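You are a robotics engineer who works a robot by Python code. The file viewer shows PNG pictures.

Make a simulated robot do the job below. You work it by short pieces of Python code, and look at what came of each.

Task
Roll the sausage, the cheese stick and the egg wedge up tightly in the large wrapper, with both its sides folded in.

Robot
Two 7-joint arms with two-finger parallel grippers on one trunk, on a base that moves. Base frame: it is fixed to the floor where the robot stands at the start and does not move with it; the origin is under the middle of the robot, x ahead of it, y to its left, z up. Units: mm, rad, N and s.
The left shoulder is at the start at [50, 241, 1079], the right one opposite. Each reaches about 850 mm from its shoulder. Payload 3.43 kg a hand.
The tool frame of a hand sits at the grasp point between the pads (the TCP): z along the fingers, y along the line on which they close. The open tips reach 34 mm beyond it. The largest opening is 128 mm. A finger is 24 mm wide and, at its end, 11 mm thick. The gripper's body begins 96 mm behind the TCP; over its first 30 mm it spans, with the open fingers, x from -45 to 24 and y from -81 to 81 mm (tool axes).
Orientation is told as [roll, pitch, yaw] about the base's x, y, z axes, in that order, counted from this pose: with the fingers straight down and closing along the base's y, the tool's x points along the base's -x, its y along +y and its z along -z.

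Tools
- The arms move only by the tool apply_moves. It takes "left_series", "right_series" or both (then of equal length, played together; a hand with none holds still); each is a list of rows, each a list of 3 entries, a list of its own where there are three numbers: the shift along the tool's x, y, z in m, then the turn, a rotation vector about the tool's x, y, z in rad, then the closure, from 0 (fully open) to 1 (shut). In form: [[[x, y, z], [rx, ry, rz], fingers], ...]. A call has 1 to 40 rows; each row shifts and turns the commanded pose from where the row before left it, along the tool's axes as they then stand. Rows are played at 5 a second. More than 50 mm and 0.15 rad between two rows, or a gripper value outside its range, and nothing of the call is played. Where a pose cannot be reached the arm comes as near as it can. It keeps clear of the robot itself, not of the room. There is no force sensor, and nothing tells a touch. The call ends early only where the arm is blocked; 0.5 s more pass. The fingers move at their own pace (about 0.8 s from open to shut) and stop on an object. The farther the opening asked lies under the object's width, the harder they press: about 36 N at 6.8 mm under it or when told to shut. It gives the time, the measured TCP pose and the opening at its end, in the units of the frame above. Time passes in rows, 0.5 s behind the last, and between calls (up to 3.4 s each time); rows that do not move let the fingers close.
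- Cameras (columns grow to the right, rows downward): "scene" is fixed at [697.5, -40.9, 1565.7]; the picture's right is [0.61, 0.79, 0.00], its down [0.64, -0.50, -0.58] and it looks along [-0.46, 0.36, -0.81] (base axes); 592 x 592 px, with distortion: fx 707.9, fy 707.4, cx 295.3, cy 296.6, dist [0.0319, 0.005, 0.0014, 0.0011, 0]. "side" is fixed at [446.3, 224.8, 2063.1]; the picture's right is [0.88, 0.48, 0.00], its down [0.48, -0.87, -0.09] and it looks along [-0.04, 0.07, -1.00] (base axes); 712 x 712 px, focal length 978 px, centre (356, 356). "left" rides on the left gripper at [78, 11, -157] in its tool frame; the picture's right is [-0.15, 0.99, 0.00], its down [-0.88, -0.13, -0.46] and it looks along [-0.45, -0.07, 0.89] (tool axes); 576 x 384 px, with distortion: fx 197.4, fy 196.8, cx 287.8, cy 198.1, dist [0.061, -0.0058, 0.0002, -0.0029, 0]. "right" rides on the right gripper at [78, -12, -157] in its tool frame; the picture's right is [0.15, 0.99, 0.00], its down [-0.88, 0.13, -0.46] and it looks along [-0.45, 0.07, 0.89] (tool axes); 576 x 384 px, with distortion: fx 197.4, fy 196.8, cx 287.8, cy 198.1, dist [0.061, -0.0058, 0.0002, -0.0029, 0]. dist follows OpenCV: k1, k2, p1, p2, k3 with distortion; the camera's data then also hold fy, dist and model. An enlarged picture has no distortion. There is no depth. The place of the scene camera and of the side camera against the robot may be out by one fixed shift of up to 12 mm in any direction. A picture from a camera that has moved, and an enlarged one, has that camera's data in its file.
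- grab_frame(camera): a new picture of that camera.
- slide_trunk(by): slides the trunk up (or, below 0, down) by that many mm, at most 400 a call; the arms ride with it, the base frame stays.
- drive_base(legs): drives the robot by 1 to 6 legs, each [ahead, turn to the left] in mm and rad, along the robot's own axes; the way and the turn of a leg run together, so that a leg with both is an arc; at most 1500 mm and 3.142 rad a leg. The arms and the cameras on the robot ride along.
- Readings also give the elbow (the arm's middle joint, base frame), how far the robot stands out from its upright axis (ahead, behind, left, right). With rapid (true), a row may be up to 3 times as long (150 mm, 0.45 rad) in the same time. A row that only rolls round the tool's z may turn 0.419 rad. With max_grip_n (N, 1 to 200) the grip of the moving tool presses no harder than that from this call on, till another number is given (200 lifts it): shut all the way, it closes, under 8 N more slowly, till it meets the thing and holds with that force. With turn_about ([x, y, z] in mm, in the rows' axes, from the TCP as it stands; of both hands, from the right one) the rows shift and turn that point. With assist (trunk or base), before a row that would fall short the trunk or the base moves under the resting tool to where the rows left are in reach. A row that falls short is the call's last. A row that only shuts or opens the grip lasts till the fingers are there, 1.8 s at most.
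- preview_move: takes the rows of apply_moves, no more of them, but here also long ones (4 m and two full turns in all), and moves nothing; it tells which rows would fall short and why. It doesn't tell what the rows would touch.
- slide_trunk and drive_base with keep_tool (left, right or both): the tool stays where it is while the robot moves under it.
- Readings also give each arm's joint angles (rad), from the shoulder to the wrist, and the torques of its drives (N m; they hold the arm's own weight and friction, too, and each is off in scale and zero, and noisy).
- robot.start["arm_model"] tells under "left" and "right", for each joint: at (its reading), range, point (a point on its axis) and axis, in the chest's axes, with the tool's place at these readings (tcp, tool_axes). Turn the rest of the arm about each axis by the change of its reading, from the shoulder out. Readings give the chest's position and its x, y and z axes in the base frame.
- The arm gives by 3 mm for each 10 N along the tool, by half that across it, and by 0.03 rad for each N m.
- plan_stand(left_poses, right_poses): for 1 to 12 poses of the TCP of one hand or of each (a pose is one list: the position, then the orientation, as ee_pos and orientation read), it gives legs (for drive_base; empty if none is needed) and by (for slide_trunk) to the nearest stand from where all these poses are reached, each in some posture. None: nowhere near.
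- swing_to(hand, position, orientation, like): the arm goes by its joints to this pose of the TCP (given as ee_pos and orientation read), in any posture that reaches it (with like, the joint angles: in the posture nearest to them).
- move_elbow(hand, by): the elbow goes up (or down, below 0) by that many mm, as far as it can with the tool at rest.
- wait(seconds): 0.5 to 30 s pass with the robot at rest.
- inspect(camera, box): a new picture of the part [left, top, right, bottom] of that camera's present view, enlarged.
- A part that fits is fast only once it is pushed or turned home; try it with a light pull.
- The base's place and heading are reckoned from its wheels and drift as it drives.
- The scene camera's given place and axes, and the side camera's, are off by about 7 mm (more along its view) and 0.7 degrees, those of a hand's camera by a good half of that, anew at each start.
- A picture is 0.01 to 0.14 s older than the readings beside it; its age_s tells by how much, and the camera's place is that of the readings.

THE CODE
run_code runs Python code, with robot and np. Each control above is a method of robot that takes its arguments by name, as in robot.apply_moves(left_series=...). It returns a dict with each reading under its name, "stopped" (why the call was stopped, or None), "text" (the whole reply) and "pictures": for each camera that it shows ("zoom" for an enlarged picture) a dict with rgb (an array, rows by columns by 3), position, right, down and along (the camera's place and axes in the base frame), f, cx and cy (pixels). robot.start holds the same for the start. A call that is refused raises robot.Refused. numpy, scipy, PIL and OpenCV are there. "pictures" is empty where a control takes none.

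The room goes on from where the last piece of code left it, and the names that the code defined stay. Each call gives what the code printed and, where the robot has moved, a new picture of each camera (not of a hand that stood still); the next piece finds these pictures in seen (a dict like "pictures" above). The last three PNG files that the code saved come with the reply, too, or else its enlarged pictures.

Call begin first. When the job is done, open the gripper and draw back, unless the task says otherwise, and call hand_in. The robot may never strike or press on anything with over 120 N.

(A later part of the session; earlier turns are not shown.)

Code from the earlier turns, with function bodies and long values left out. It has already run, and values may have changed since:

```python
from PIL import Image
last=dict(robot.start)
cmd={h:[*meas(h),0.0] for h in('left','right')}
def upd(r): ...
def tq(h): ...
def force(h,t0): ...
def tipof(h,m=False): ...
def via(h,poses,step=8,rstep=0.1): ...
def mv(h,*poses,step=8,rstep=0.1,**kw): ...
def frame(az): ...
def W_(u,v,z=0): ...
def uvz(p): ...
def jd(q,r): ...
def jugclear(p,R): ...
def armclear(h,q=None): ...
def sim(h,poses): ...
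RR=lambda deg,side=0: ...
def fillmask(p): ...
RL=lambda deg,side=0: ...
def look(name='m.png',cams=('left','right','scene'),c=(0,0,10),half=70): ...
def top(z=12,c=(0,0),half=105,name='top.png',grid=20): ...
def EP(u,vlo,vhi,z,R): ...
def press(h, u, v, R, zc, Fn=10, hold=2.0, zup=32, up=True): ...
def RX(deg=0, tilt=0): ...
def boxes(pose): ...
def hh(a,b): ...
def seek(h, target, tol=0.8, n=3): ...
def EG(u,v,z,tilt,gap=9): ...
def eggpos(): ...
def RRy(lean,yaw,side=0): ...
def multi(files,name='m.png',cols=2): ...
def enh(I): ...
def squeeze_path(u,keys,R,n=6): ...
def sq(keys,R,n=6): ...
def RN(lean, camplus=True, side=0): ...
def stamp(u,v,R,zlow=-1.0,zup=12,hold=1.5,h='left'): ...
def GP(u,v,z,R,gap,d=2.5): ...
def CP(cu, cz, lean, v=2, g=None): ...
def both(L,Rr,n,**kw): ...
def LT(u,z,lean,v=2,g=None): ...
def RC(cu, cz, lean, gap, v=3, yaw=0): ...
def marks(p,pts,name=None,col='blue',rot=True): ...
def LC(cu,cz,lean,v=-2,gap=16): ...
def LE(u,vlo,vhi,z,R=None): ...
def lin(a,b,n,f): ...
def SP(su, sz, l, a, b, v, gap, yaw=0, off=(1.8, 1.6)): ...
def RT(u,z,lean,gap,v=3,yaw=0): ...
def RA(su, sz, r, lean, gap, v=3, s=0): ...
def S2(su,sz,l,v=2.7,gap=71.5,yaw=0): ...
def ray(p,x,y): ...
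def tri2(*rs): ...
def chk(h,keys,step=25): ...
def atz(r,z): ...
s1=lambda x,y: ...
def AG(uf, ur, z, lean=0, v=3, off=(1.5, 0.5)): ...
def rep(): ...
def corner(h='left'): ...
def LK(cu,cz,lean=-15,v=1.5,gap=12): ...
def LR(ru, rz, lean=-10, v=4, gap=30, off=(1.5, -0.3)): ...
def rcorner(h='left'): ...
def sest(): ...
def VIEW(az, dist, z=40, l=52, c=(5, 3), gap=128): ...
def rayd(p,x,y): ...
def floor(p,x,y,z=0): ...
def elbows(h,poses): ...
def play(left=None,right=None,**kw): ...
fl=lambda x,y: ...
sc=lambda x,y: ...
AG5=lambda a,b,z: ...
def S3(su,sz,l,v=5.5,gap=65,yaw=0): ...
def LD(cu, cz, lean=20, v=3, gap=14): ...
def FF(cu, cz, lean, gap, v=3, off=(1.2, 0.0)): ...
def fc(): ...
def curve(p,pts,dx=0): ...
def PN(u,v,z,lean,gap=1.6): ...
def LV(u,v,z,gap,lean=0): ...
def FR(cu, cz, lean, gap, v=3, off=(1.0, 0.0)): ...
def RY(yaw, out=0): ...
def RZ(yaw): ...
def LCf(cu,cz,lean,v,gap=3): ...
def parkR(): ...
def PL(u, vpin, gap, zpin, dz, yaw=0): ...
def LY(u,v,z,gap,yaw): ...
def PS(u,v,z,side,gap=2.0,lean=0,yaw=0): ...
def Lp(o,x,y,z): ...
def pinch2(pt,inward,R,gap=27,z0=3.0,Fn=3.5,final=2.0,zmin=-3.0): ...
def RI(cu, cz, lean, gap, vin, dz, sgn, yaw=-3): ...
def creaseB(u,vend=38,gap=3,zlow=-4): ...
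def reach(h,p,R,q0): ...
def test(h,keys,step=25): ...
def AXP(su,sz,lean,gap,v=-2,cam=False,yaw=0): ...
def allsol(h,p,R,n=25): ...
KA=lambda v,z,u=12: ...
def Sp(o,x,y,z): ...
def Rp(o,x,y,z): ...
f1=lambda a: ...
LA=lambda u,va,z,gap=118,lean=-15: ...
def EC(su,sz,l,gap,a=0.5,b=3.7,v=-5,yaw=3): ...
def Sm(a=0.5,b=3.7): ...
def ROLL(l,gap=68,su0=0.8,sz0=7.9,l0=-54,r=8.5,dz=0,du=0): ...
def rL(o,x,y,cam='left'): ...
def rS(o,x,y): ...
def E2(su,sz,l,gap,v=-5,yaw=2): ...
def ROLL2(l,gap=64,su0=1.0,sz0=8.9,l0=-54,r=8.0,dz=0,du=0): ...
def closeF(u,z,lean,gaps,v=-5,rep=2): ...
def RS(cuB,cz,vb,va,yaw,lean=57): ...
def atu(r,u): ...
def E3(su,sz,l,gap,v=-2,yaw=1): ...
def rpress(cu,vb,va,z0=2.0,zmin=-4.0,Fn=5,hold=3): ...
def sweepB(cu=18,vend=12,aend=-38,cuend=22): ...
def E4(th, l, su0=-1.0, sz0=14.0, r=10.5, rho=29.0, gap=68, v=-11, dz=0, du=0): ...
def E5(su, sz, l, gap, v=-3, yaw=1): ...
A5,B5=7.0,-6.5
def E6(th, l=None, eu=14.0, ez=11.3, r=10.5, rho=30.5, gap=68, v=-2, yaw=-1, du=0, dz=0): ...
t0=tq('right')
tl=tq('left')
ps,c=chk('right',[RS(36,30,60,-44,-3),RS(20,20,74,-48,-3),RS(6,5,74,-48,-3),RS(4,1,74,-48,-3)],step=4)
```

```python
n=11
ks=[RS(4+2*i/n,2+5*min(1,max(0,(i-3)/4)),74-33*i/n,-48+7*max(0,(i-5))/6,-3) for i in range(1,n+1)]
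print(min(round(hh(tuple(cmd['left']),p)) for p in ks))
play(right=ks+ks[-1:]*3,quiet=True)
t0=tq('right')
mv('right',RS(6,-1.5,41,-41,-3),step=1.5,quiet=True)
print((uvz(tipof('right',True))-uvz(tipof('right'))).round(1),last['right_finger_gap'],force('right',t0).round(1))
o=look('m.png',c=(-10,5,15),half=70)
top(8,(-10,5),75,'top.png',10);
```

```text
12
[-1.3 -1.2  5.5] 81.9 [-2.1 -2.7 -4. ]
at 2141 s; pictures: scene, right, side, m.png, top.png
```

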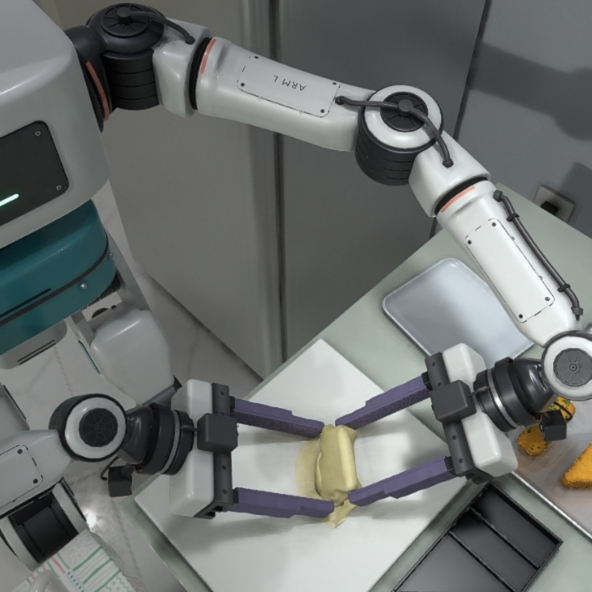

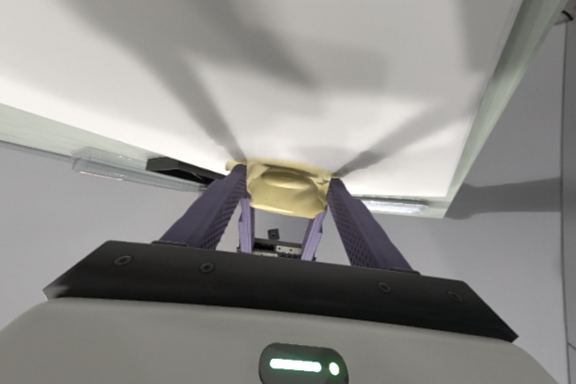

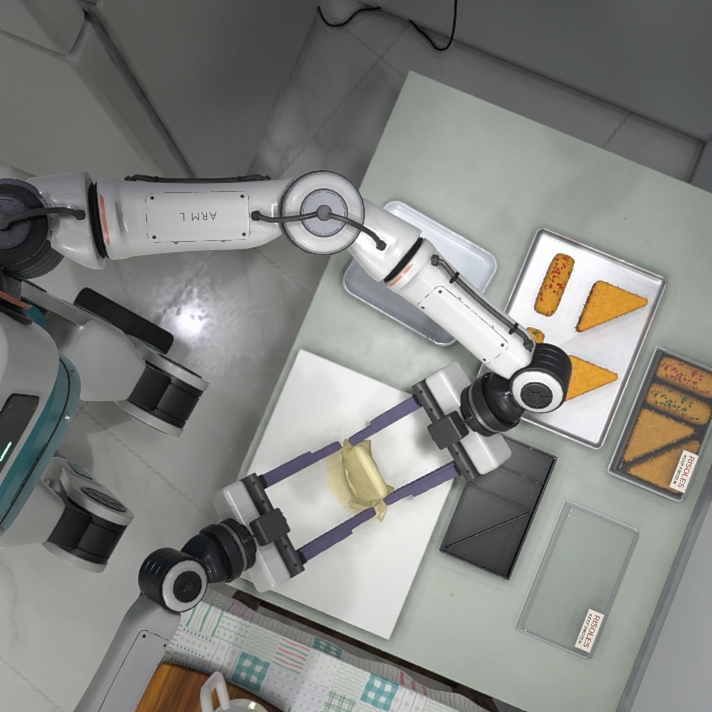

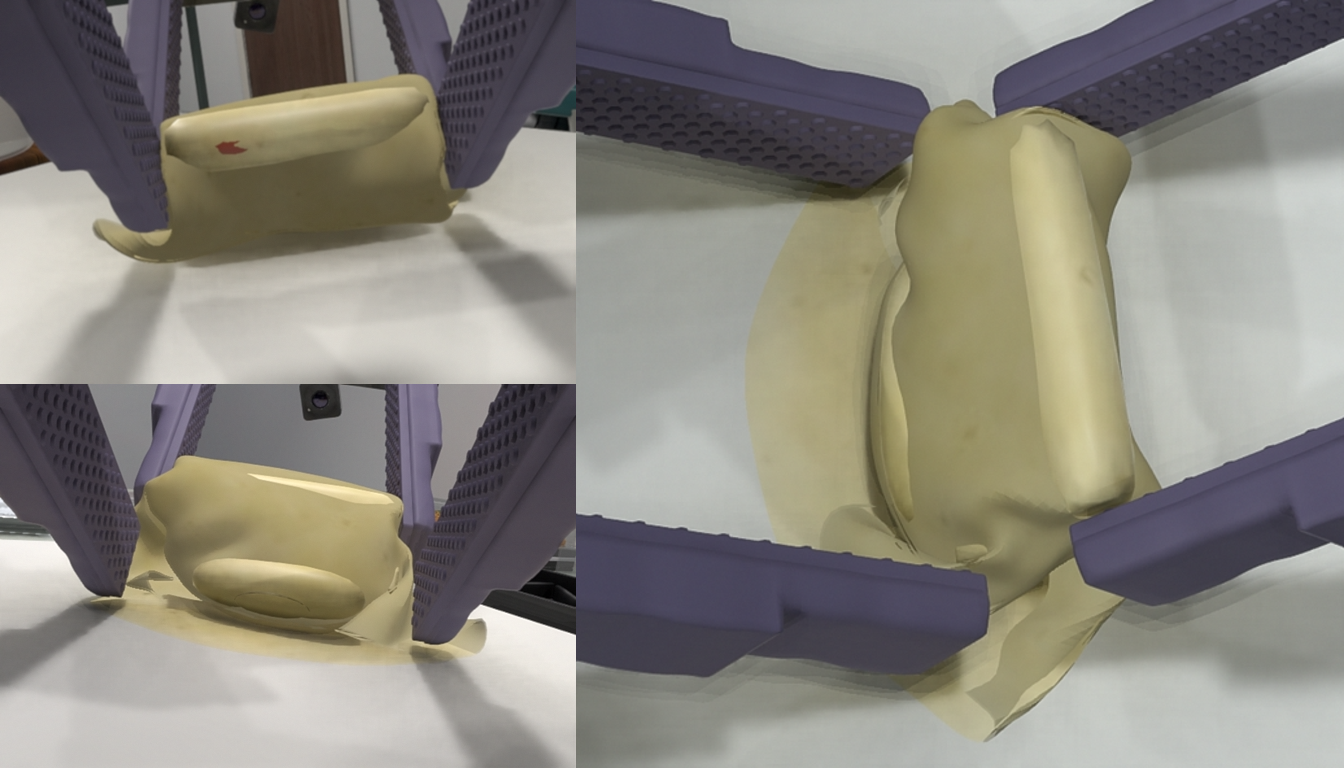

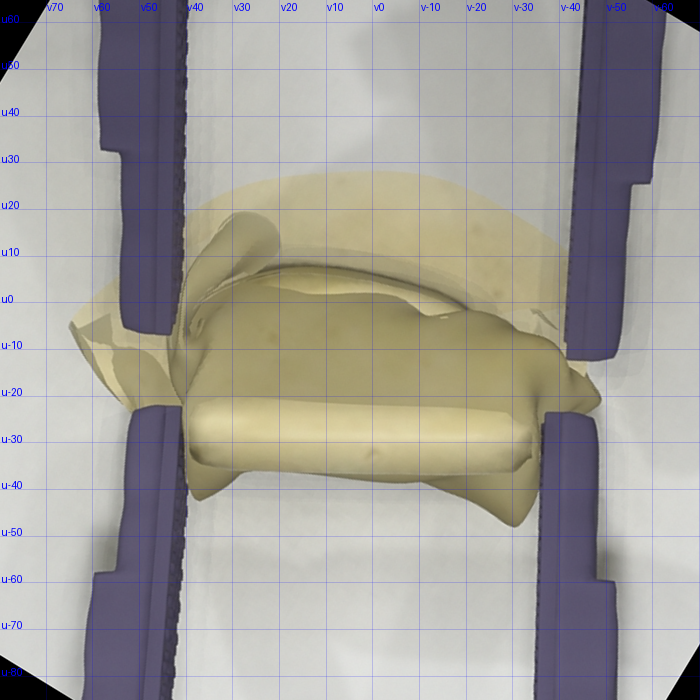

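```python
ks=[RS(6,3,41,-41,-3),RS(11,3,41,-41,-2.5),RS(16,3,41,-41,-2)]
n=10
ks+=[RS(16+6*min(1,i/7),3,41-20*i/n,-41+28*i/n,-2+i/n) for i in range(1,n+1)]
ps=via('right',ks[:3],step=2.5)+ks[3:]+ks[-1:]*3
play(right=ps,quiet=True)
t0=tq('right')
mv('right',RS(22,-2,21,-13,-1),step=1.2,quiet=True)
mv('right',RS(25,-2,21,-13,-1),step=1.0,quiet=True)
print((uvz(tipof('right',True))-uvz(tipof('right'))).round(1),last['right_finger_gap'],force('right',t0).round(1))
o=look('m.png',c=(-10,5,15),half=70)
top(8,(-10,5),75,'top.png',10);
```

```text
[-0.7  0.6  4.1] 33.7 [-1.7 -2.9 -2. ]
at 2148 s; pictures: scene, right, side, m.png, top.png
```

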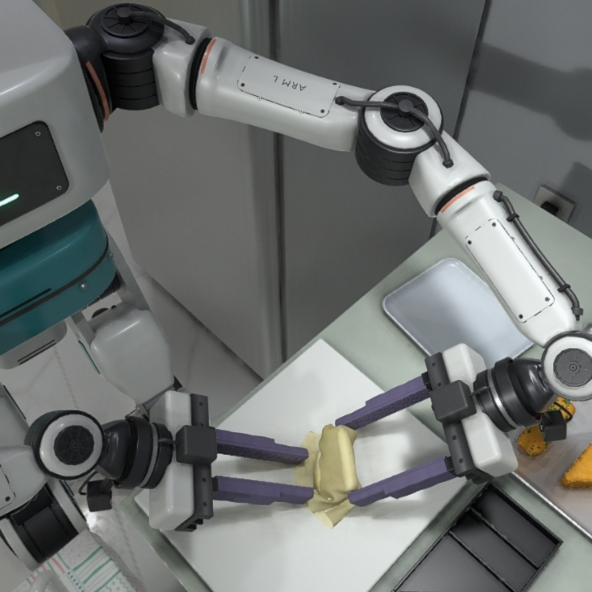

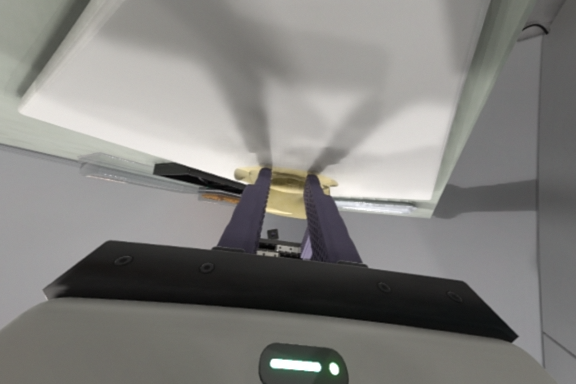

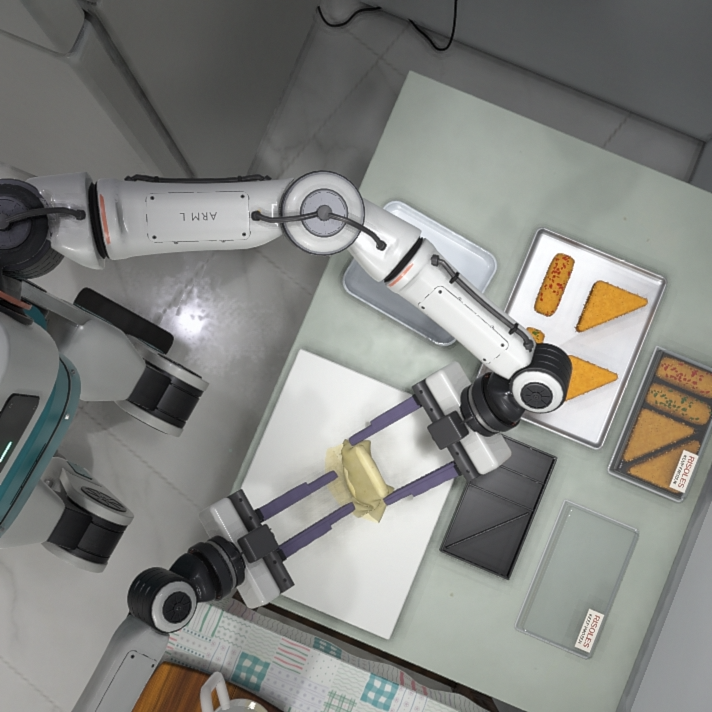

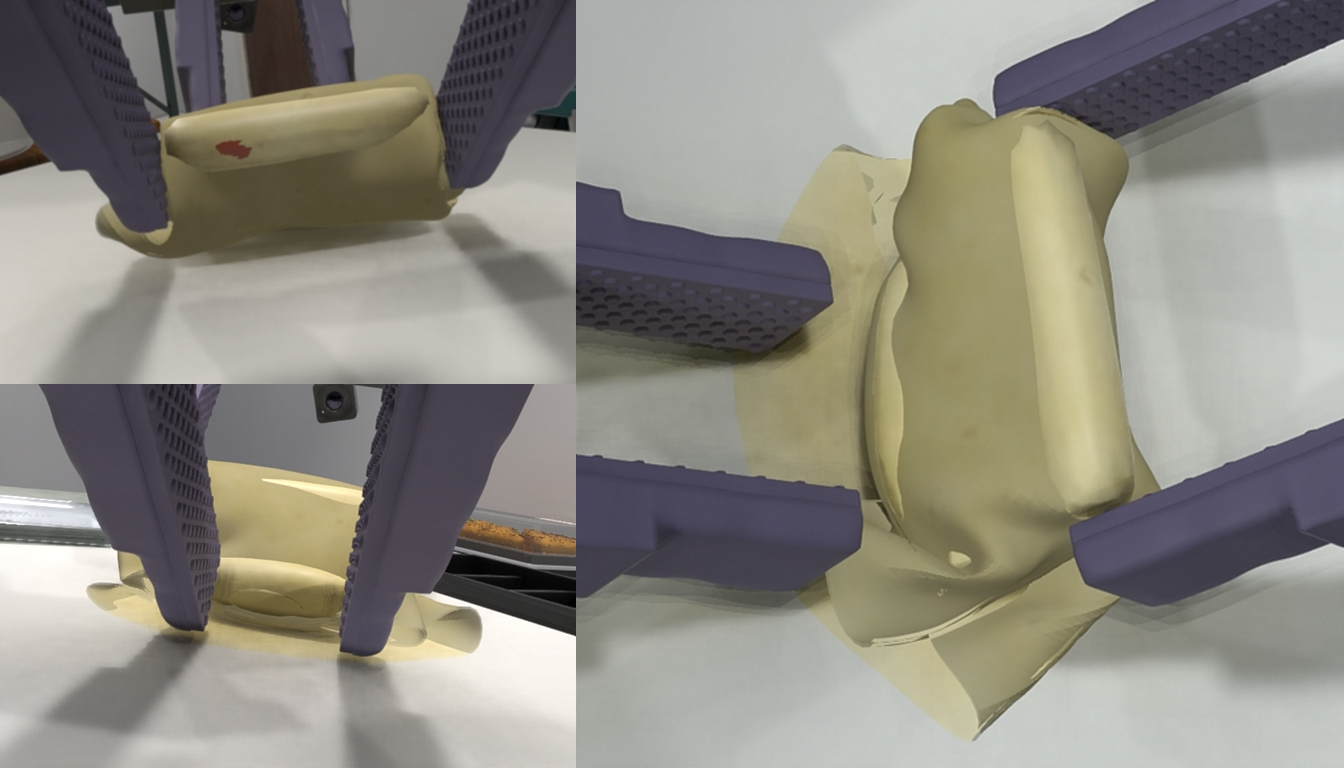

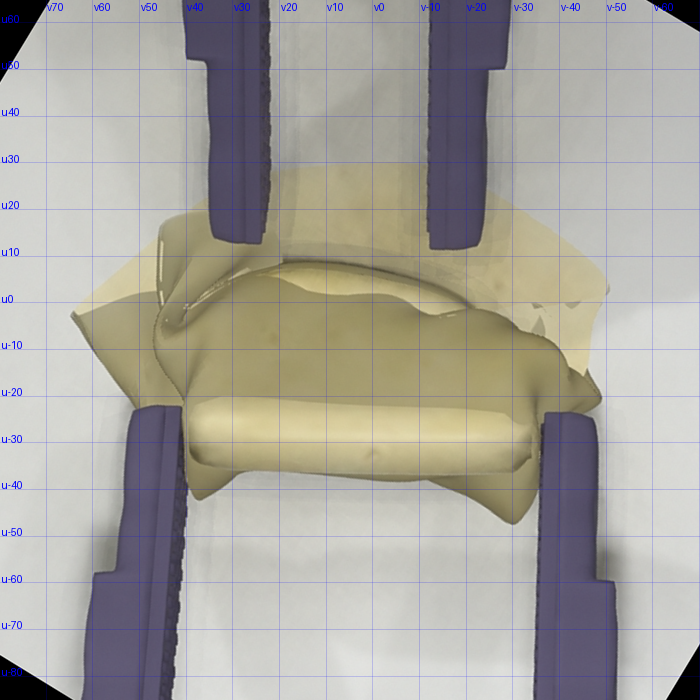

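```python
def E7(su,sz,l,gap=68,v=-2,yaw=-1):
    # actual sausage centre at (su,sz)
    r=np.radians(l);ax=np.array([-np.sin(r),-np.cos(r)]);la=np.array([np.cos(r),-np.sin(r)])
    s=np.array([su,sz])+0.3*ax-3.5*la
    return E5(s[0],s[1],l,gap,v=v,yaw=yaw)
def S7():
    Sm(7.3,-10.0)
S7()
print(uvz(tipof('left')),uvz(E7(-30.3,35.8,-52)[0]+34*E7(-30.3,35.8,-52)[1][:,2]))
ks=[E7(-26,38.5,-52),E7(-20.5,41,-52),E7(-14.5,42.8,-51),E7(-8,43.2,-42),E7(-1,42.5,-32)]
ps,c=chk('left',ks,step=2.5);print(c,len(ps))
tl=tq('left')
play(left=ps,quiet=True);S7();print(force('left',tl).round(1))
o=look('m.png',c=(0,5,18),half=65)
top(8,(0,5),75,'top.png',10);
```

```text
lean -51.5 S [-30.   35.2] v 0.9 gap 74.3 low corner [-38.   13.4]
[-31.29275392  -2.02642775  22.4350566 ] [-31.20436688  -2.02642775  22.42556369]
(366, 19, 265, 48) 18
lean -31.3 S [-2.1 42.5] v 0.2 gap 74.3 low corner [-17.1  24.8]
[ 2.3 -2.2 -1.3]
at 2152 s; pictures: scene, left, side, m.png, top.png
```

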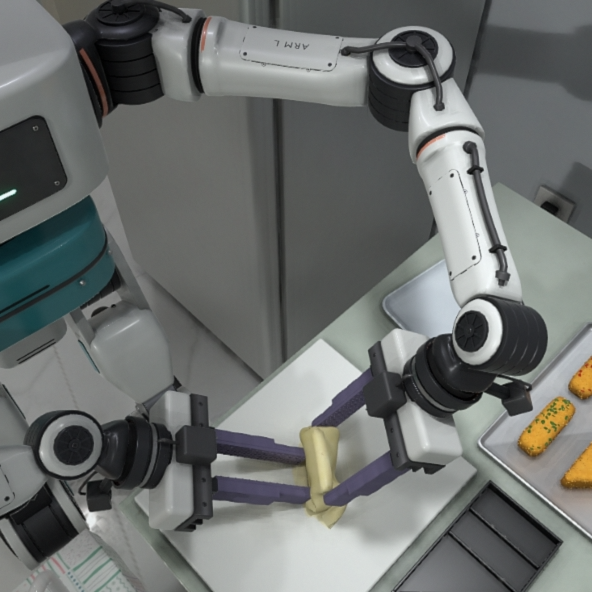

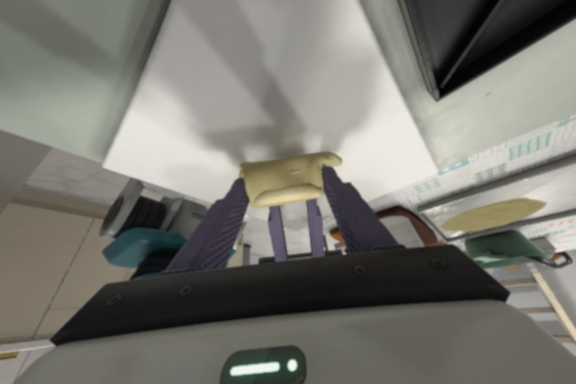

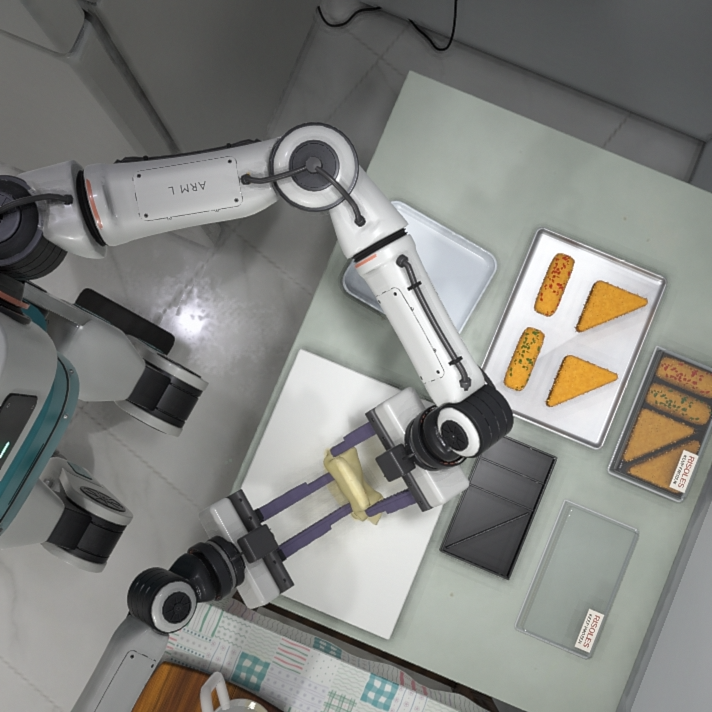

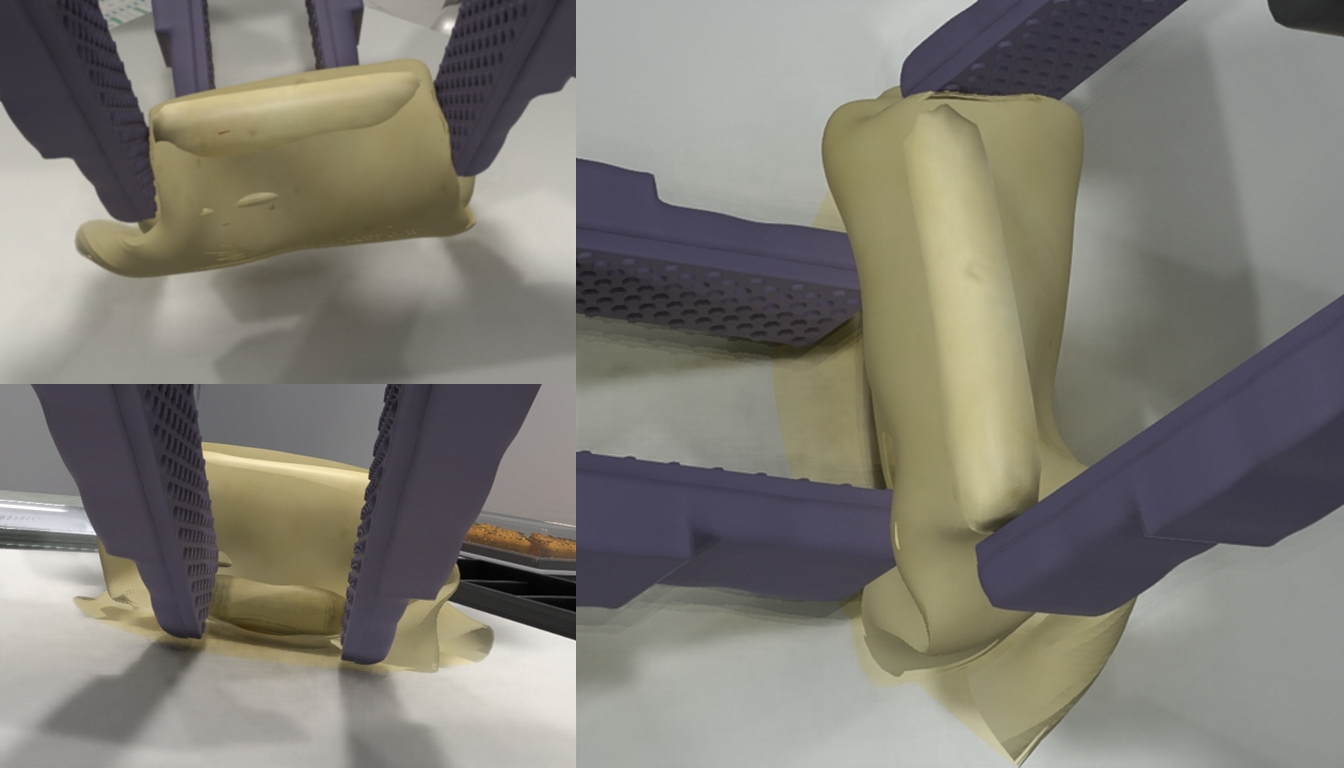

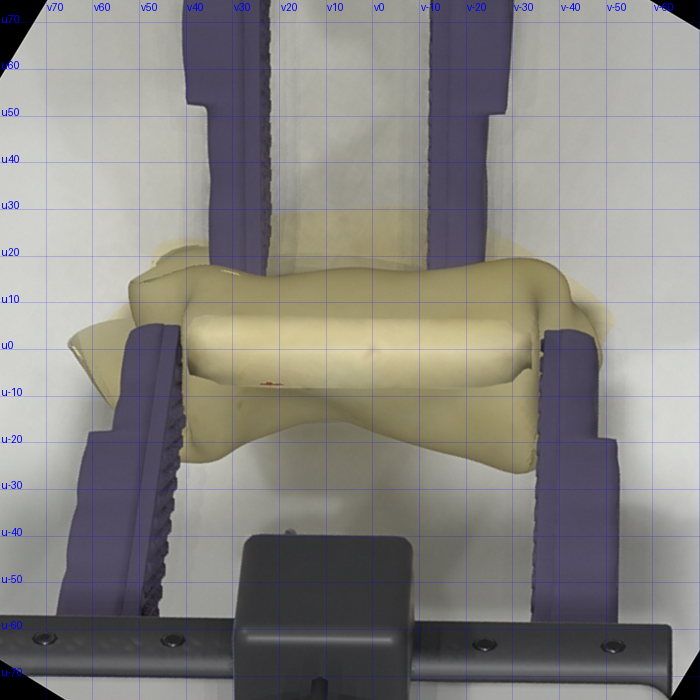

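```python
for nm,(x,y) in dict(patch=(257,199),patch2=(207,211),rearlow=(290,250)).items():
    print(nm,[atu(rL(o,x,y,'left'),u) for u in (-15,-10,-5)])
for nm,(x,y) in dict(eggtop=(275,586),egglow=(275,630),tail=(275,657)).items():
    print(nm,[atu(rL(o,x,y,'right'),u) for u in (5,10,15,30)])
for nm,(x,y) in dict(eggfront=(866,400),wall=(876,400),rear=(1053,400),tail=(778,410)).items():
    print(nm,[atz(rS(o,x,y),z) for z in (1,10,25)])
o3=look('m.png',cams=('left','right'),c=(0,5,18),half=34)
Image.open('m.png').resize((864,1152),Image.LANCZOS).save('m.png')
```

```text
patch [array([-15. ,  14. ,  28.5]), array([-10. ,  13.9,  24.4]), array([-5. , 13.8, 20.4])]
patch2 [array([-15.,  27.,  27.]), array([-10. ,  27.4,  22.9]), array([-5. , 27.7, 18.8])]
rearlow [array([-15. ,   7. ,   9.5]), array([-10. ,   6.6,   4.9]), array([-5. ,  6.3,  0.3])]
eggtop [array([ 5. ,  2.5, 15.2]), array([10. ,  2.6, 16.1]), array([15. ,  2.8, 16.9]), array([30. ,  3.3, 19.3])]
egglow [array([5. , 4.1, 3. ]), array([10. ,  4.2,  4.1]), array([15. ,  4.3,  5.3]), array([30. ,  4.7,  8.6])]
tail [array([ 5. ,  5.1, -4.5]), array([10. ,  5.2, -3.2]), array([15. ,  5.3, -2. ]), array([30. ,  5.6,  1.9])]
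eggfront [array([15.5, -2. ,  1. ]), array([16.1,  1.5, 10. ]), array([17.2,  7.3, 25. ])]
wall [array([13.8, -1.8,  1. ]), array([14.4,  1.7, 10. ]), array([15.5,  7.6, 25. ])]
rear [array([-16.6,   2.7,   1. ]), array([-15.6,   6.2,  10. ]), array([-13.9,  11.9,  25. ])]
tail [array([30.8, -2.5,  1. ]), array([31.3,  1.1, 10. ]), array([32.1,  6.9, 25. ])]
at 2152 s; pictures: m.png
```

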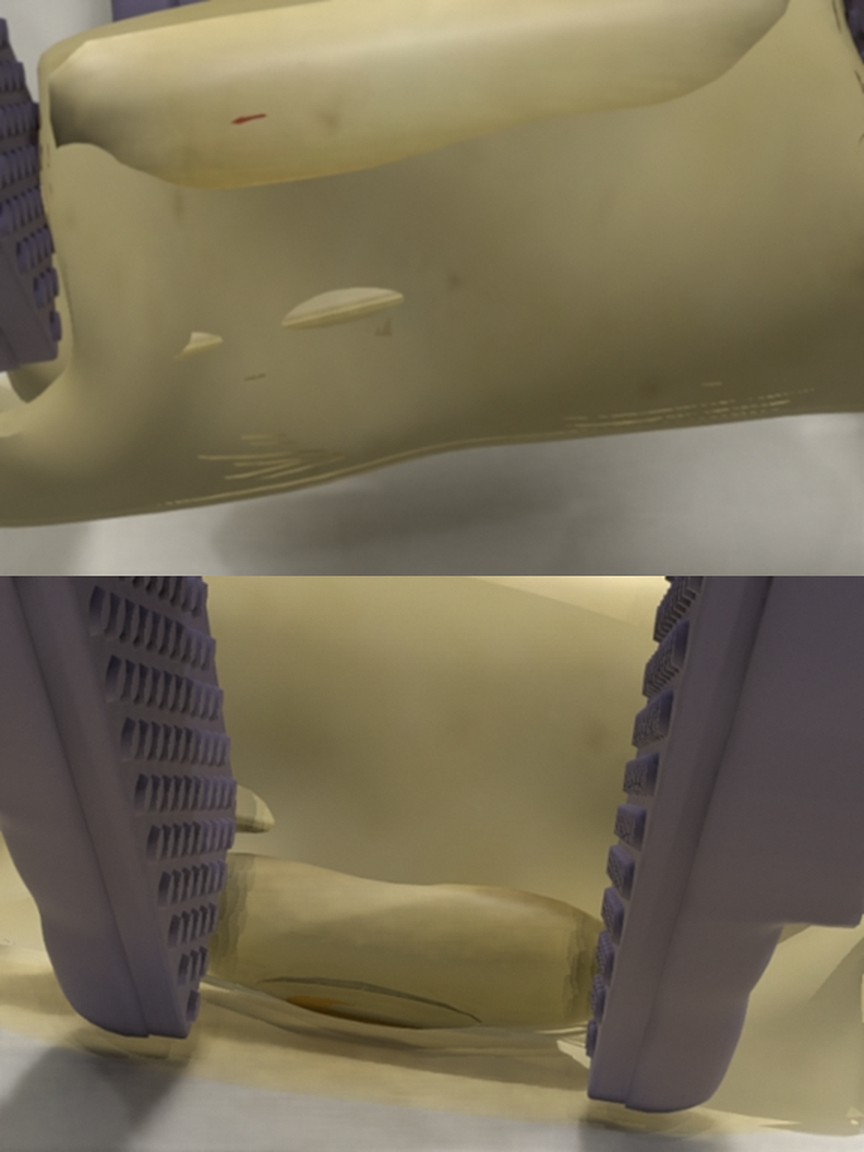

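```python
ks=[E7(8.5,42,-20),E7(17,39.5,-9)]
ps,c=chk('left',ks,step=2.5);print(c,len(ps))
assert c[1]>4
tl=tq('left')
play(left=ps,quiet=True);S7()
o=look('m.png',c=(8,5,18),half=60)
for nm,(x,y) in {}.items(): pass
```

```text
(274, 7, 199, 126) 12
lean -8.5 S [17.1 40.7] v 0.5 gap 74.4 low corner [-3.5 30.2]
at 2155 s; pictures: scene, left, side, m.png
```

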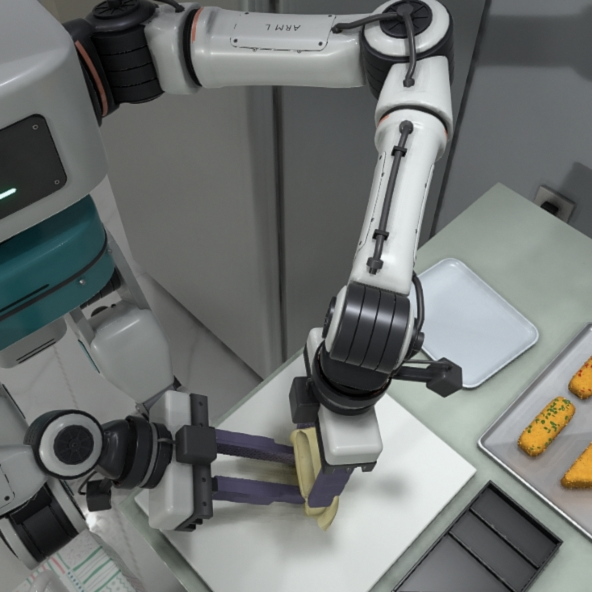

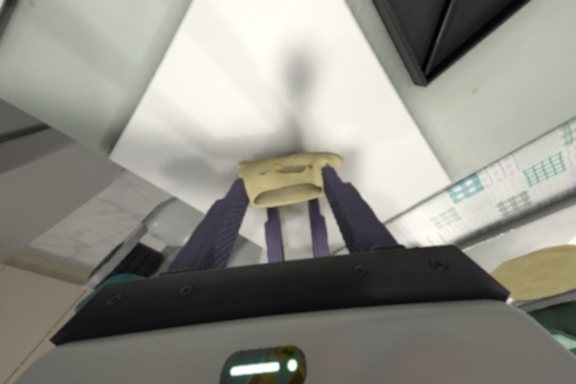

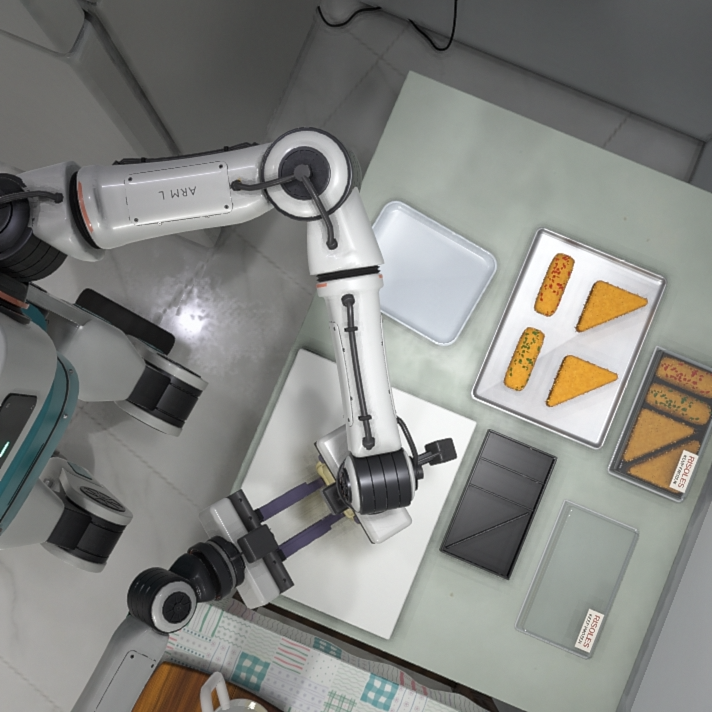

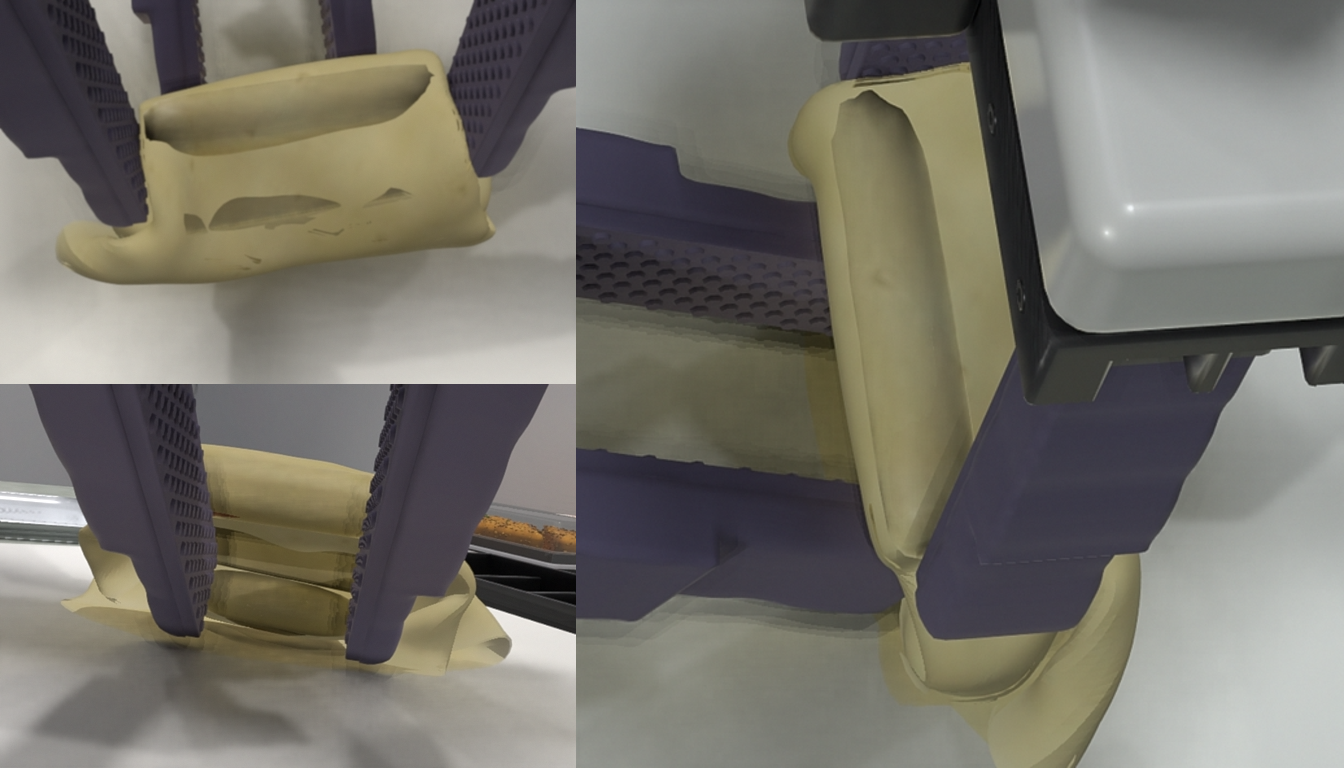

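```python
Rr=[RS(26.5,-2,21,-13,-1),RS(28,-2,21,-13,-1),RS(29,0,21,-13,-1),RS(31,1.5,21,-13,-1)]+[RS(31+2*i,2,21,-13,-1) for i in range(1,9)]
L=[E7(17+4.5*s,39.5-7*s*s,-9+2*s) for s in np.linspace(0.08,1,len(Rr))]
print([round(hh(a,b)) for a,b in zip(Rr,L)])
play(left=L,right=Rr,quiet=True);S7()
mv('right',RS(62,6,21,-13,-1),RS(70,12,32,-24,-1),step=4,quiet=True)
o=look('m.png',c=(12,5,18),half=60)
```

```text
[7, 8, 6, 6, 6, 6, 7, 7, 7, 7, 7, 8]
lean -6.8 S [19.5 33.3] v -0.0 gap 74.4 low corner [-1.5 23.4]
at 2160 s; pictures: scene, right, left, side, m.png
```

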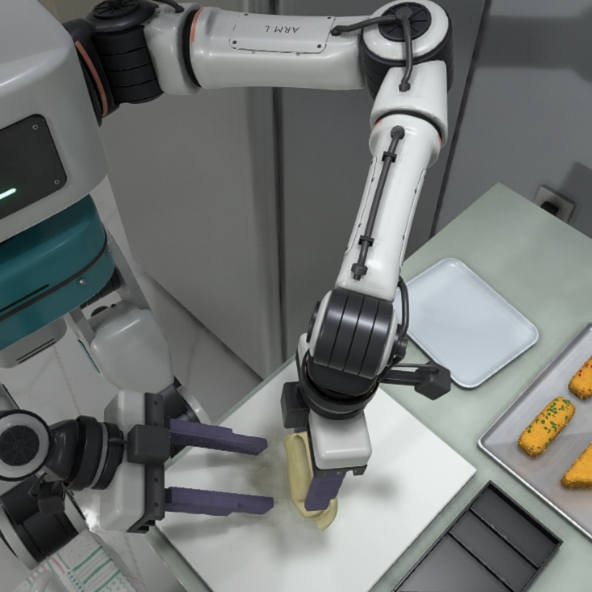

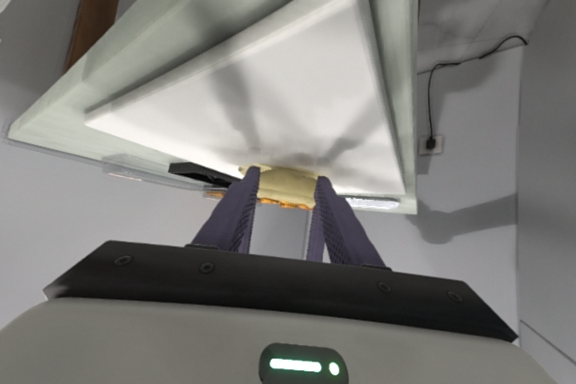

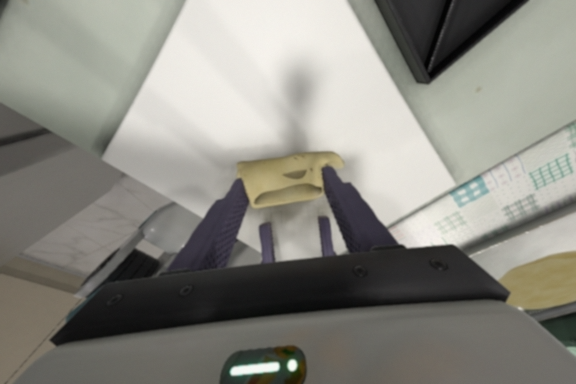

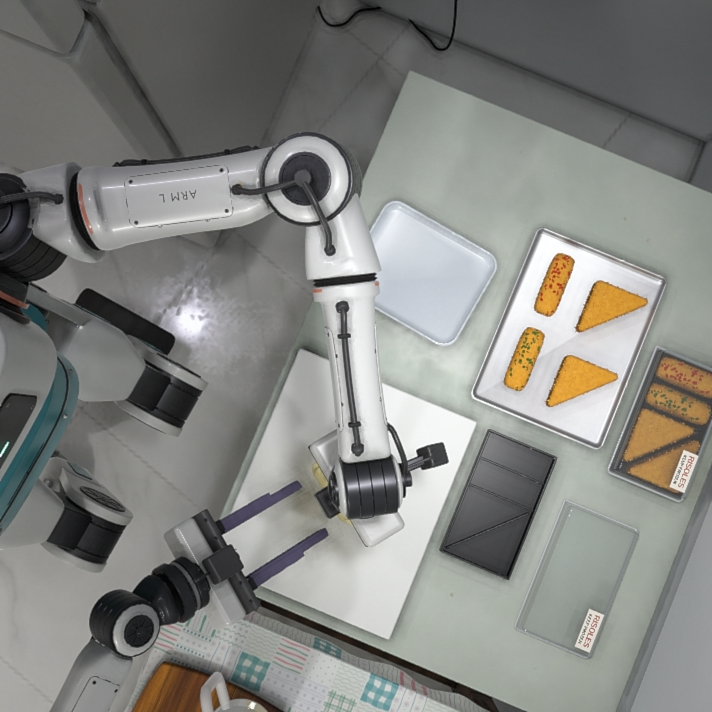

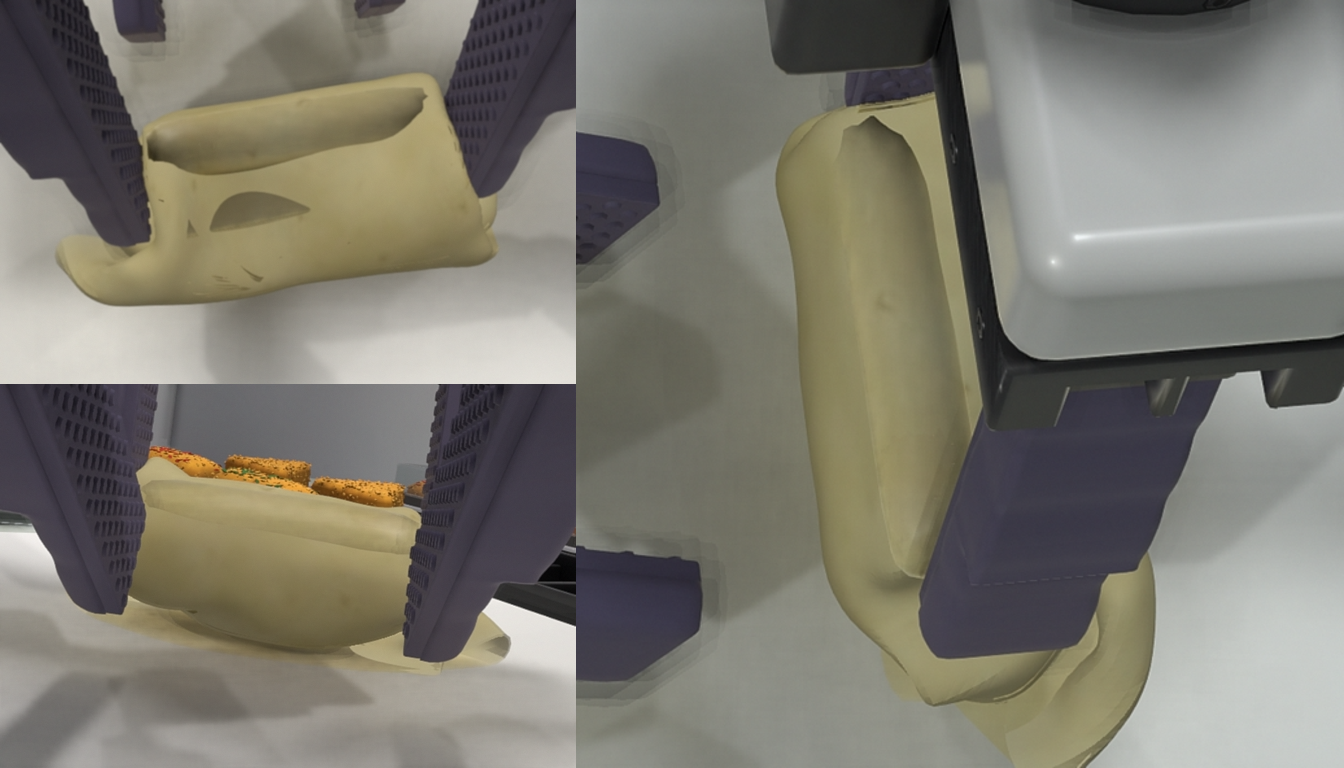

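```python
ks=[E7(24,27,-7),E7(26,20.5,-7)]
ps,c=chk('left',ks,step=1.5);print(c,len(ps))
tl=tq('left')
play(left=ps,quiet=True);S7();print(force('left',tl).round(1))
o=look('m.png',c=(15,5,15),half=62)
```

```text
(252, 29, 183, 132) 10
lean -6.8 S [27.  22.1] v 0.9 gap 74.4 low corner [ 6.  12.2]
[-0.6  0.  -2.4]
at 2164 s; pictures: scene, left, side, m.png
```

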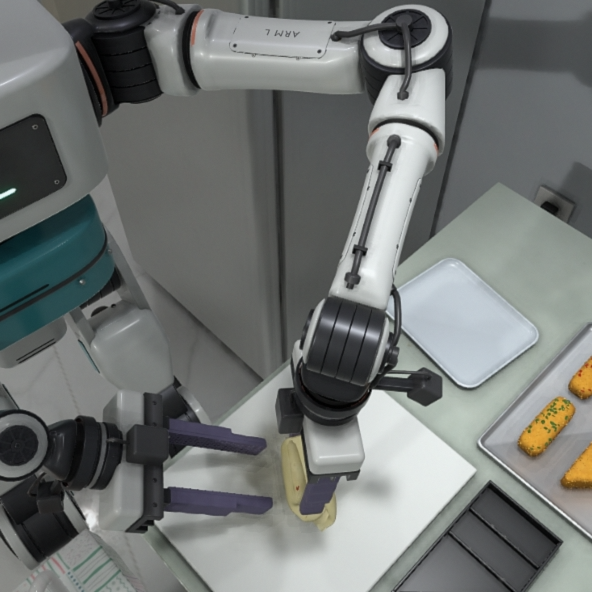

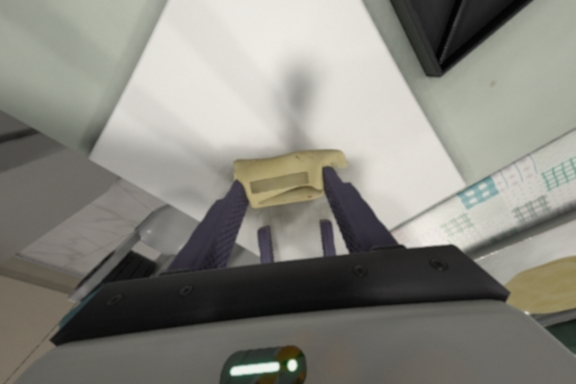

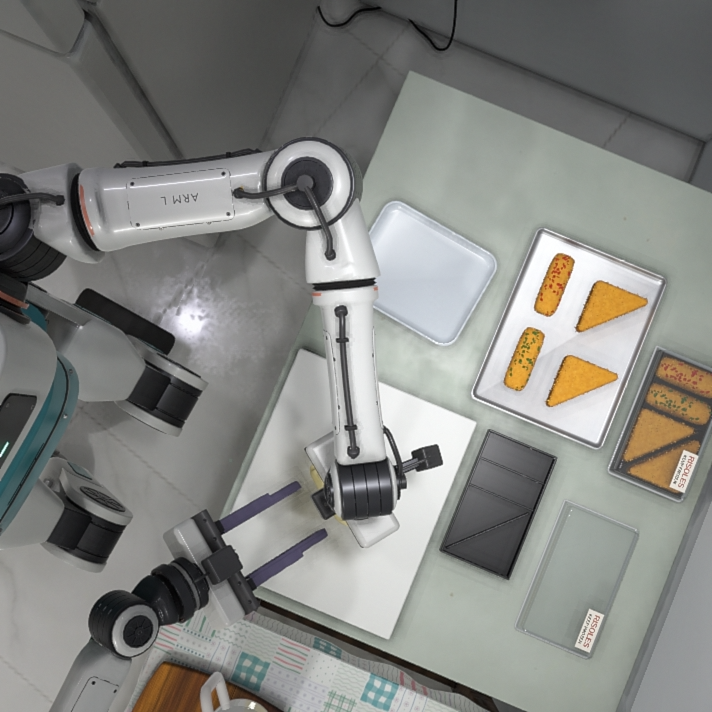

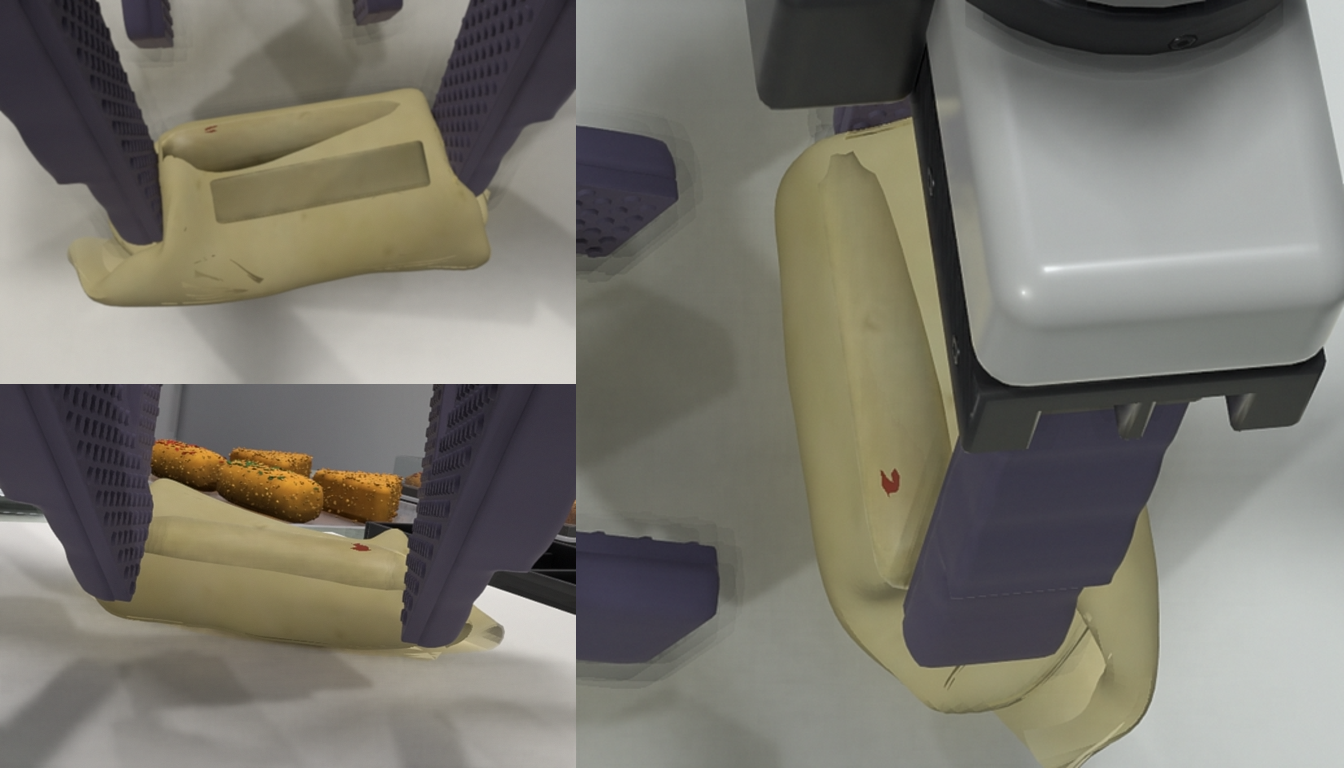

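```python
for nm,(x,y) in dict(front=(792,400),frontA=(776,220),rearB=(1158,600)).items():
    print(nm,[atz(rS(o,x,y),z) for z in (10,20)])
for nm,(x,y) in dict(ch1=(320,160),ch2=(325,201),rear=(325,279)).items():
    print(nm,[atz(rL(o,x,y,'left'),z) for z in (12,25,31)])
parkR()
ks=[E7(27.5,17,3),E7(28,13,12),E7(27.5,11,15)]
ps,c=chk('left',ks,step=1.5);print(c,len(ps))
tl=tq('left')
play(left=ps,quiet=True);S7();print(force('left',tl).round(1))
o=look('m.png',c=(15,5,15),half=62)
top(12,(15,5),75,'top.png',10);
```

```text
front [array([42.2,  1. , 10. ]), array([42.5,  4.9, 20. ])]
frontA [array([ 40.6, -30.1,  10. ]), array([ 41. , -25.8,  20. ])]
rearB [array([-10.7,  42.1,  10. ]), array([-9.6, 45.4, 20. ])]
ch1 [array([24.6, -6.2, 12. ]), array([16.9, -4.7, 25. ]), array([13.4, -4.1, 31. ])]
ch2 [array([11.5, -5.3, 12. ]), array([ 4.8, -3.8, 25. ]), array([ 1.7, -3.2, 31. ])]
rear [array([-10.5,  -1.2,  12. ]), array([-15.6,  -0.1,  25. ]), array([-17.9,   0.4,  31. ])]
(71, 36, 26, 62)
(165, 253, 134, 114) 11
lean 15.5 S [28.4 13.1] v 0.5 gap 74.0 low corner [28.4  5.5]
[ 2.3  3.1 -4.9]
at 2179 s; pictures: scene, right, left, side, m.png, top.png
```

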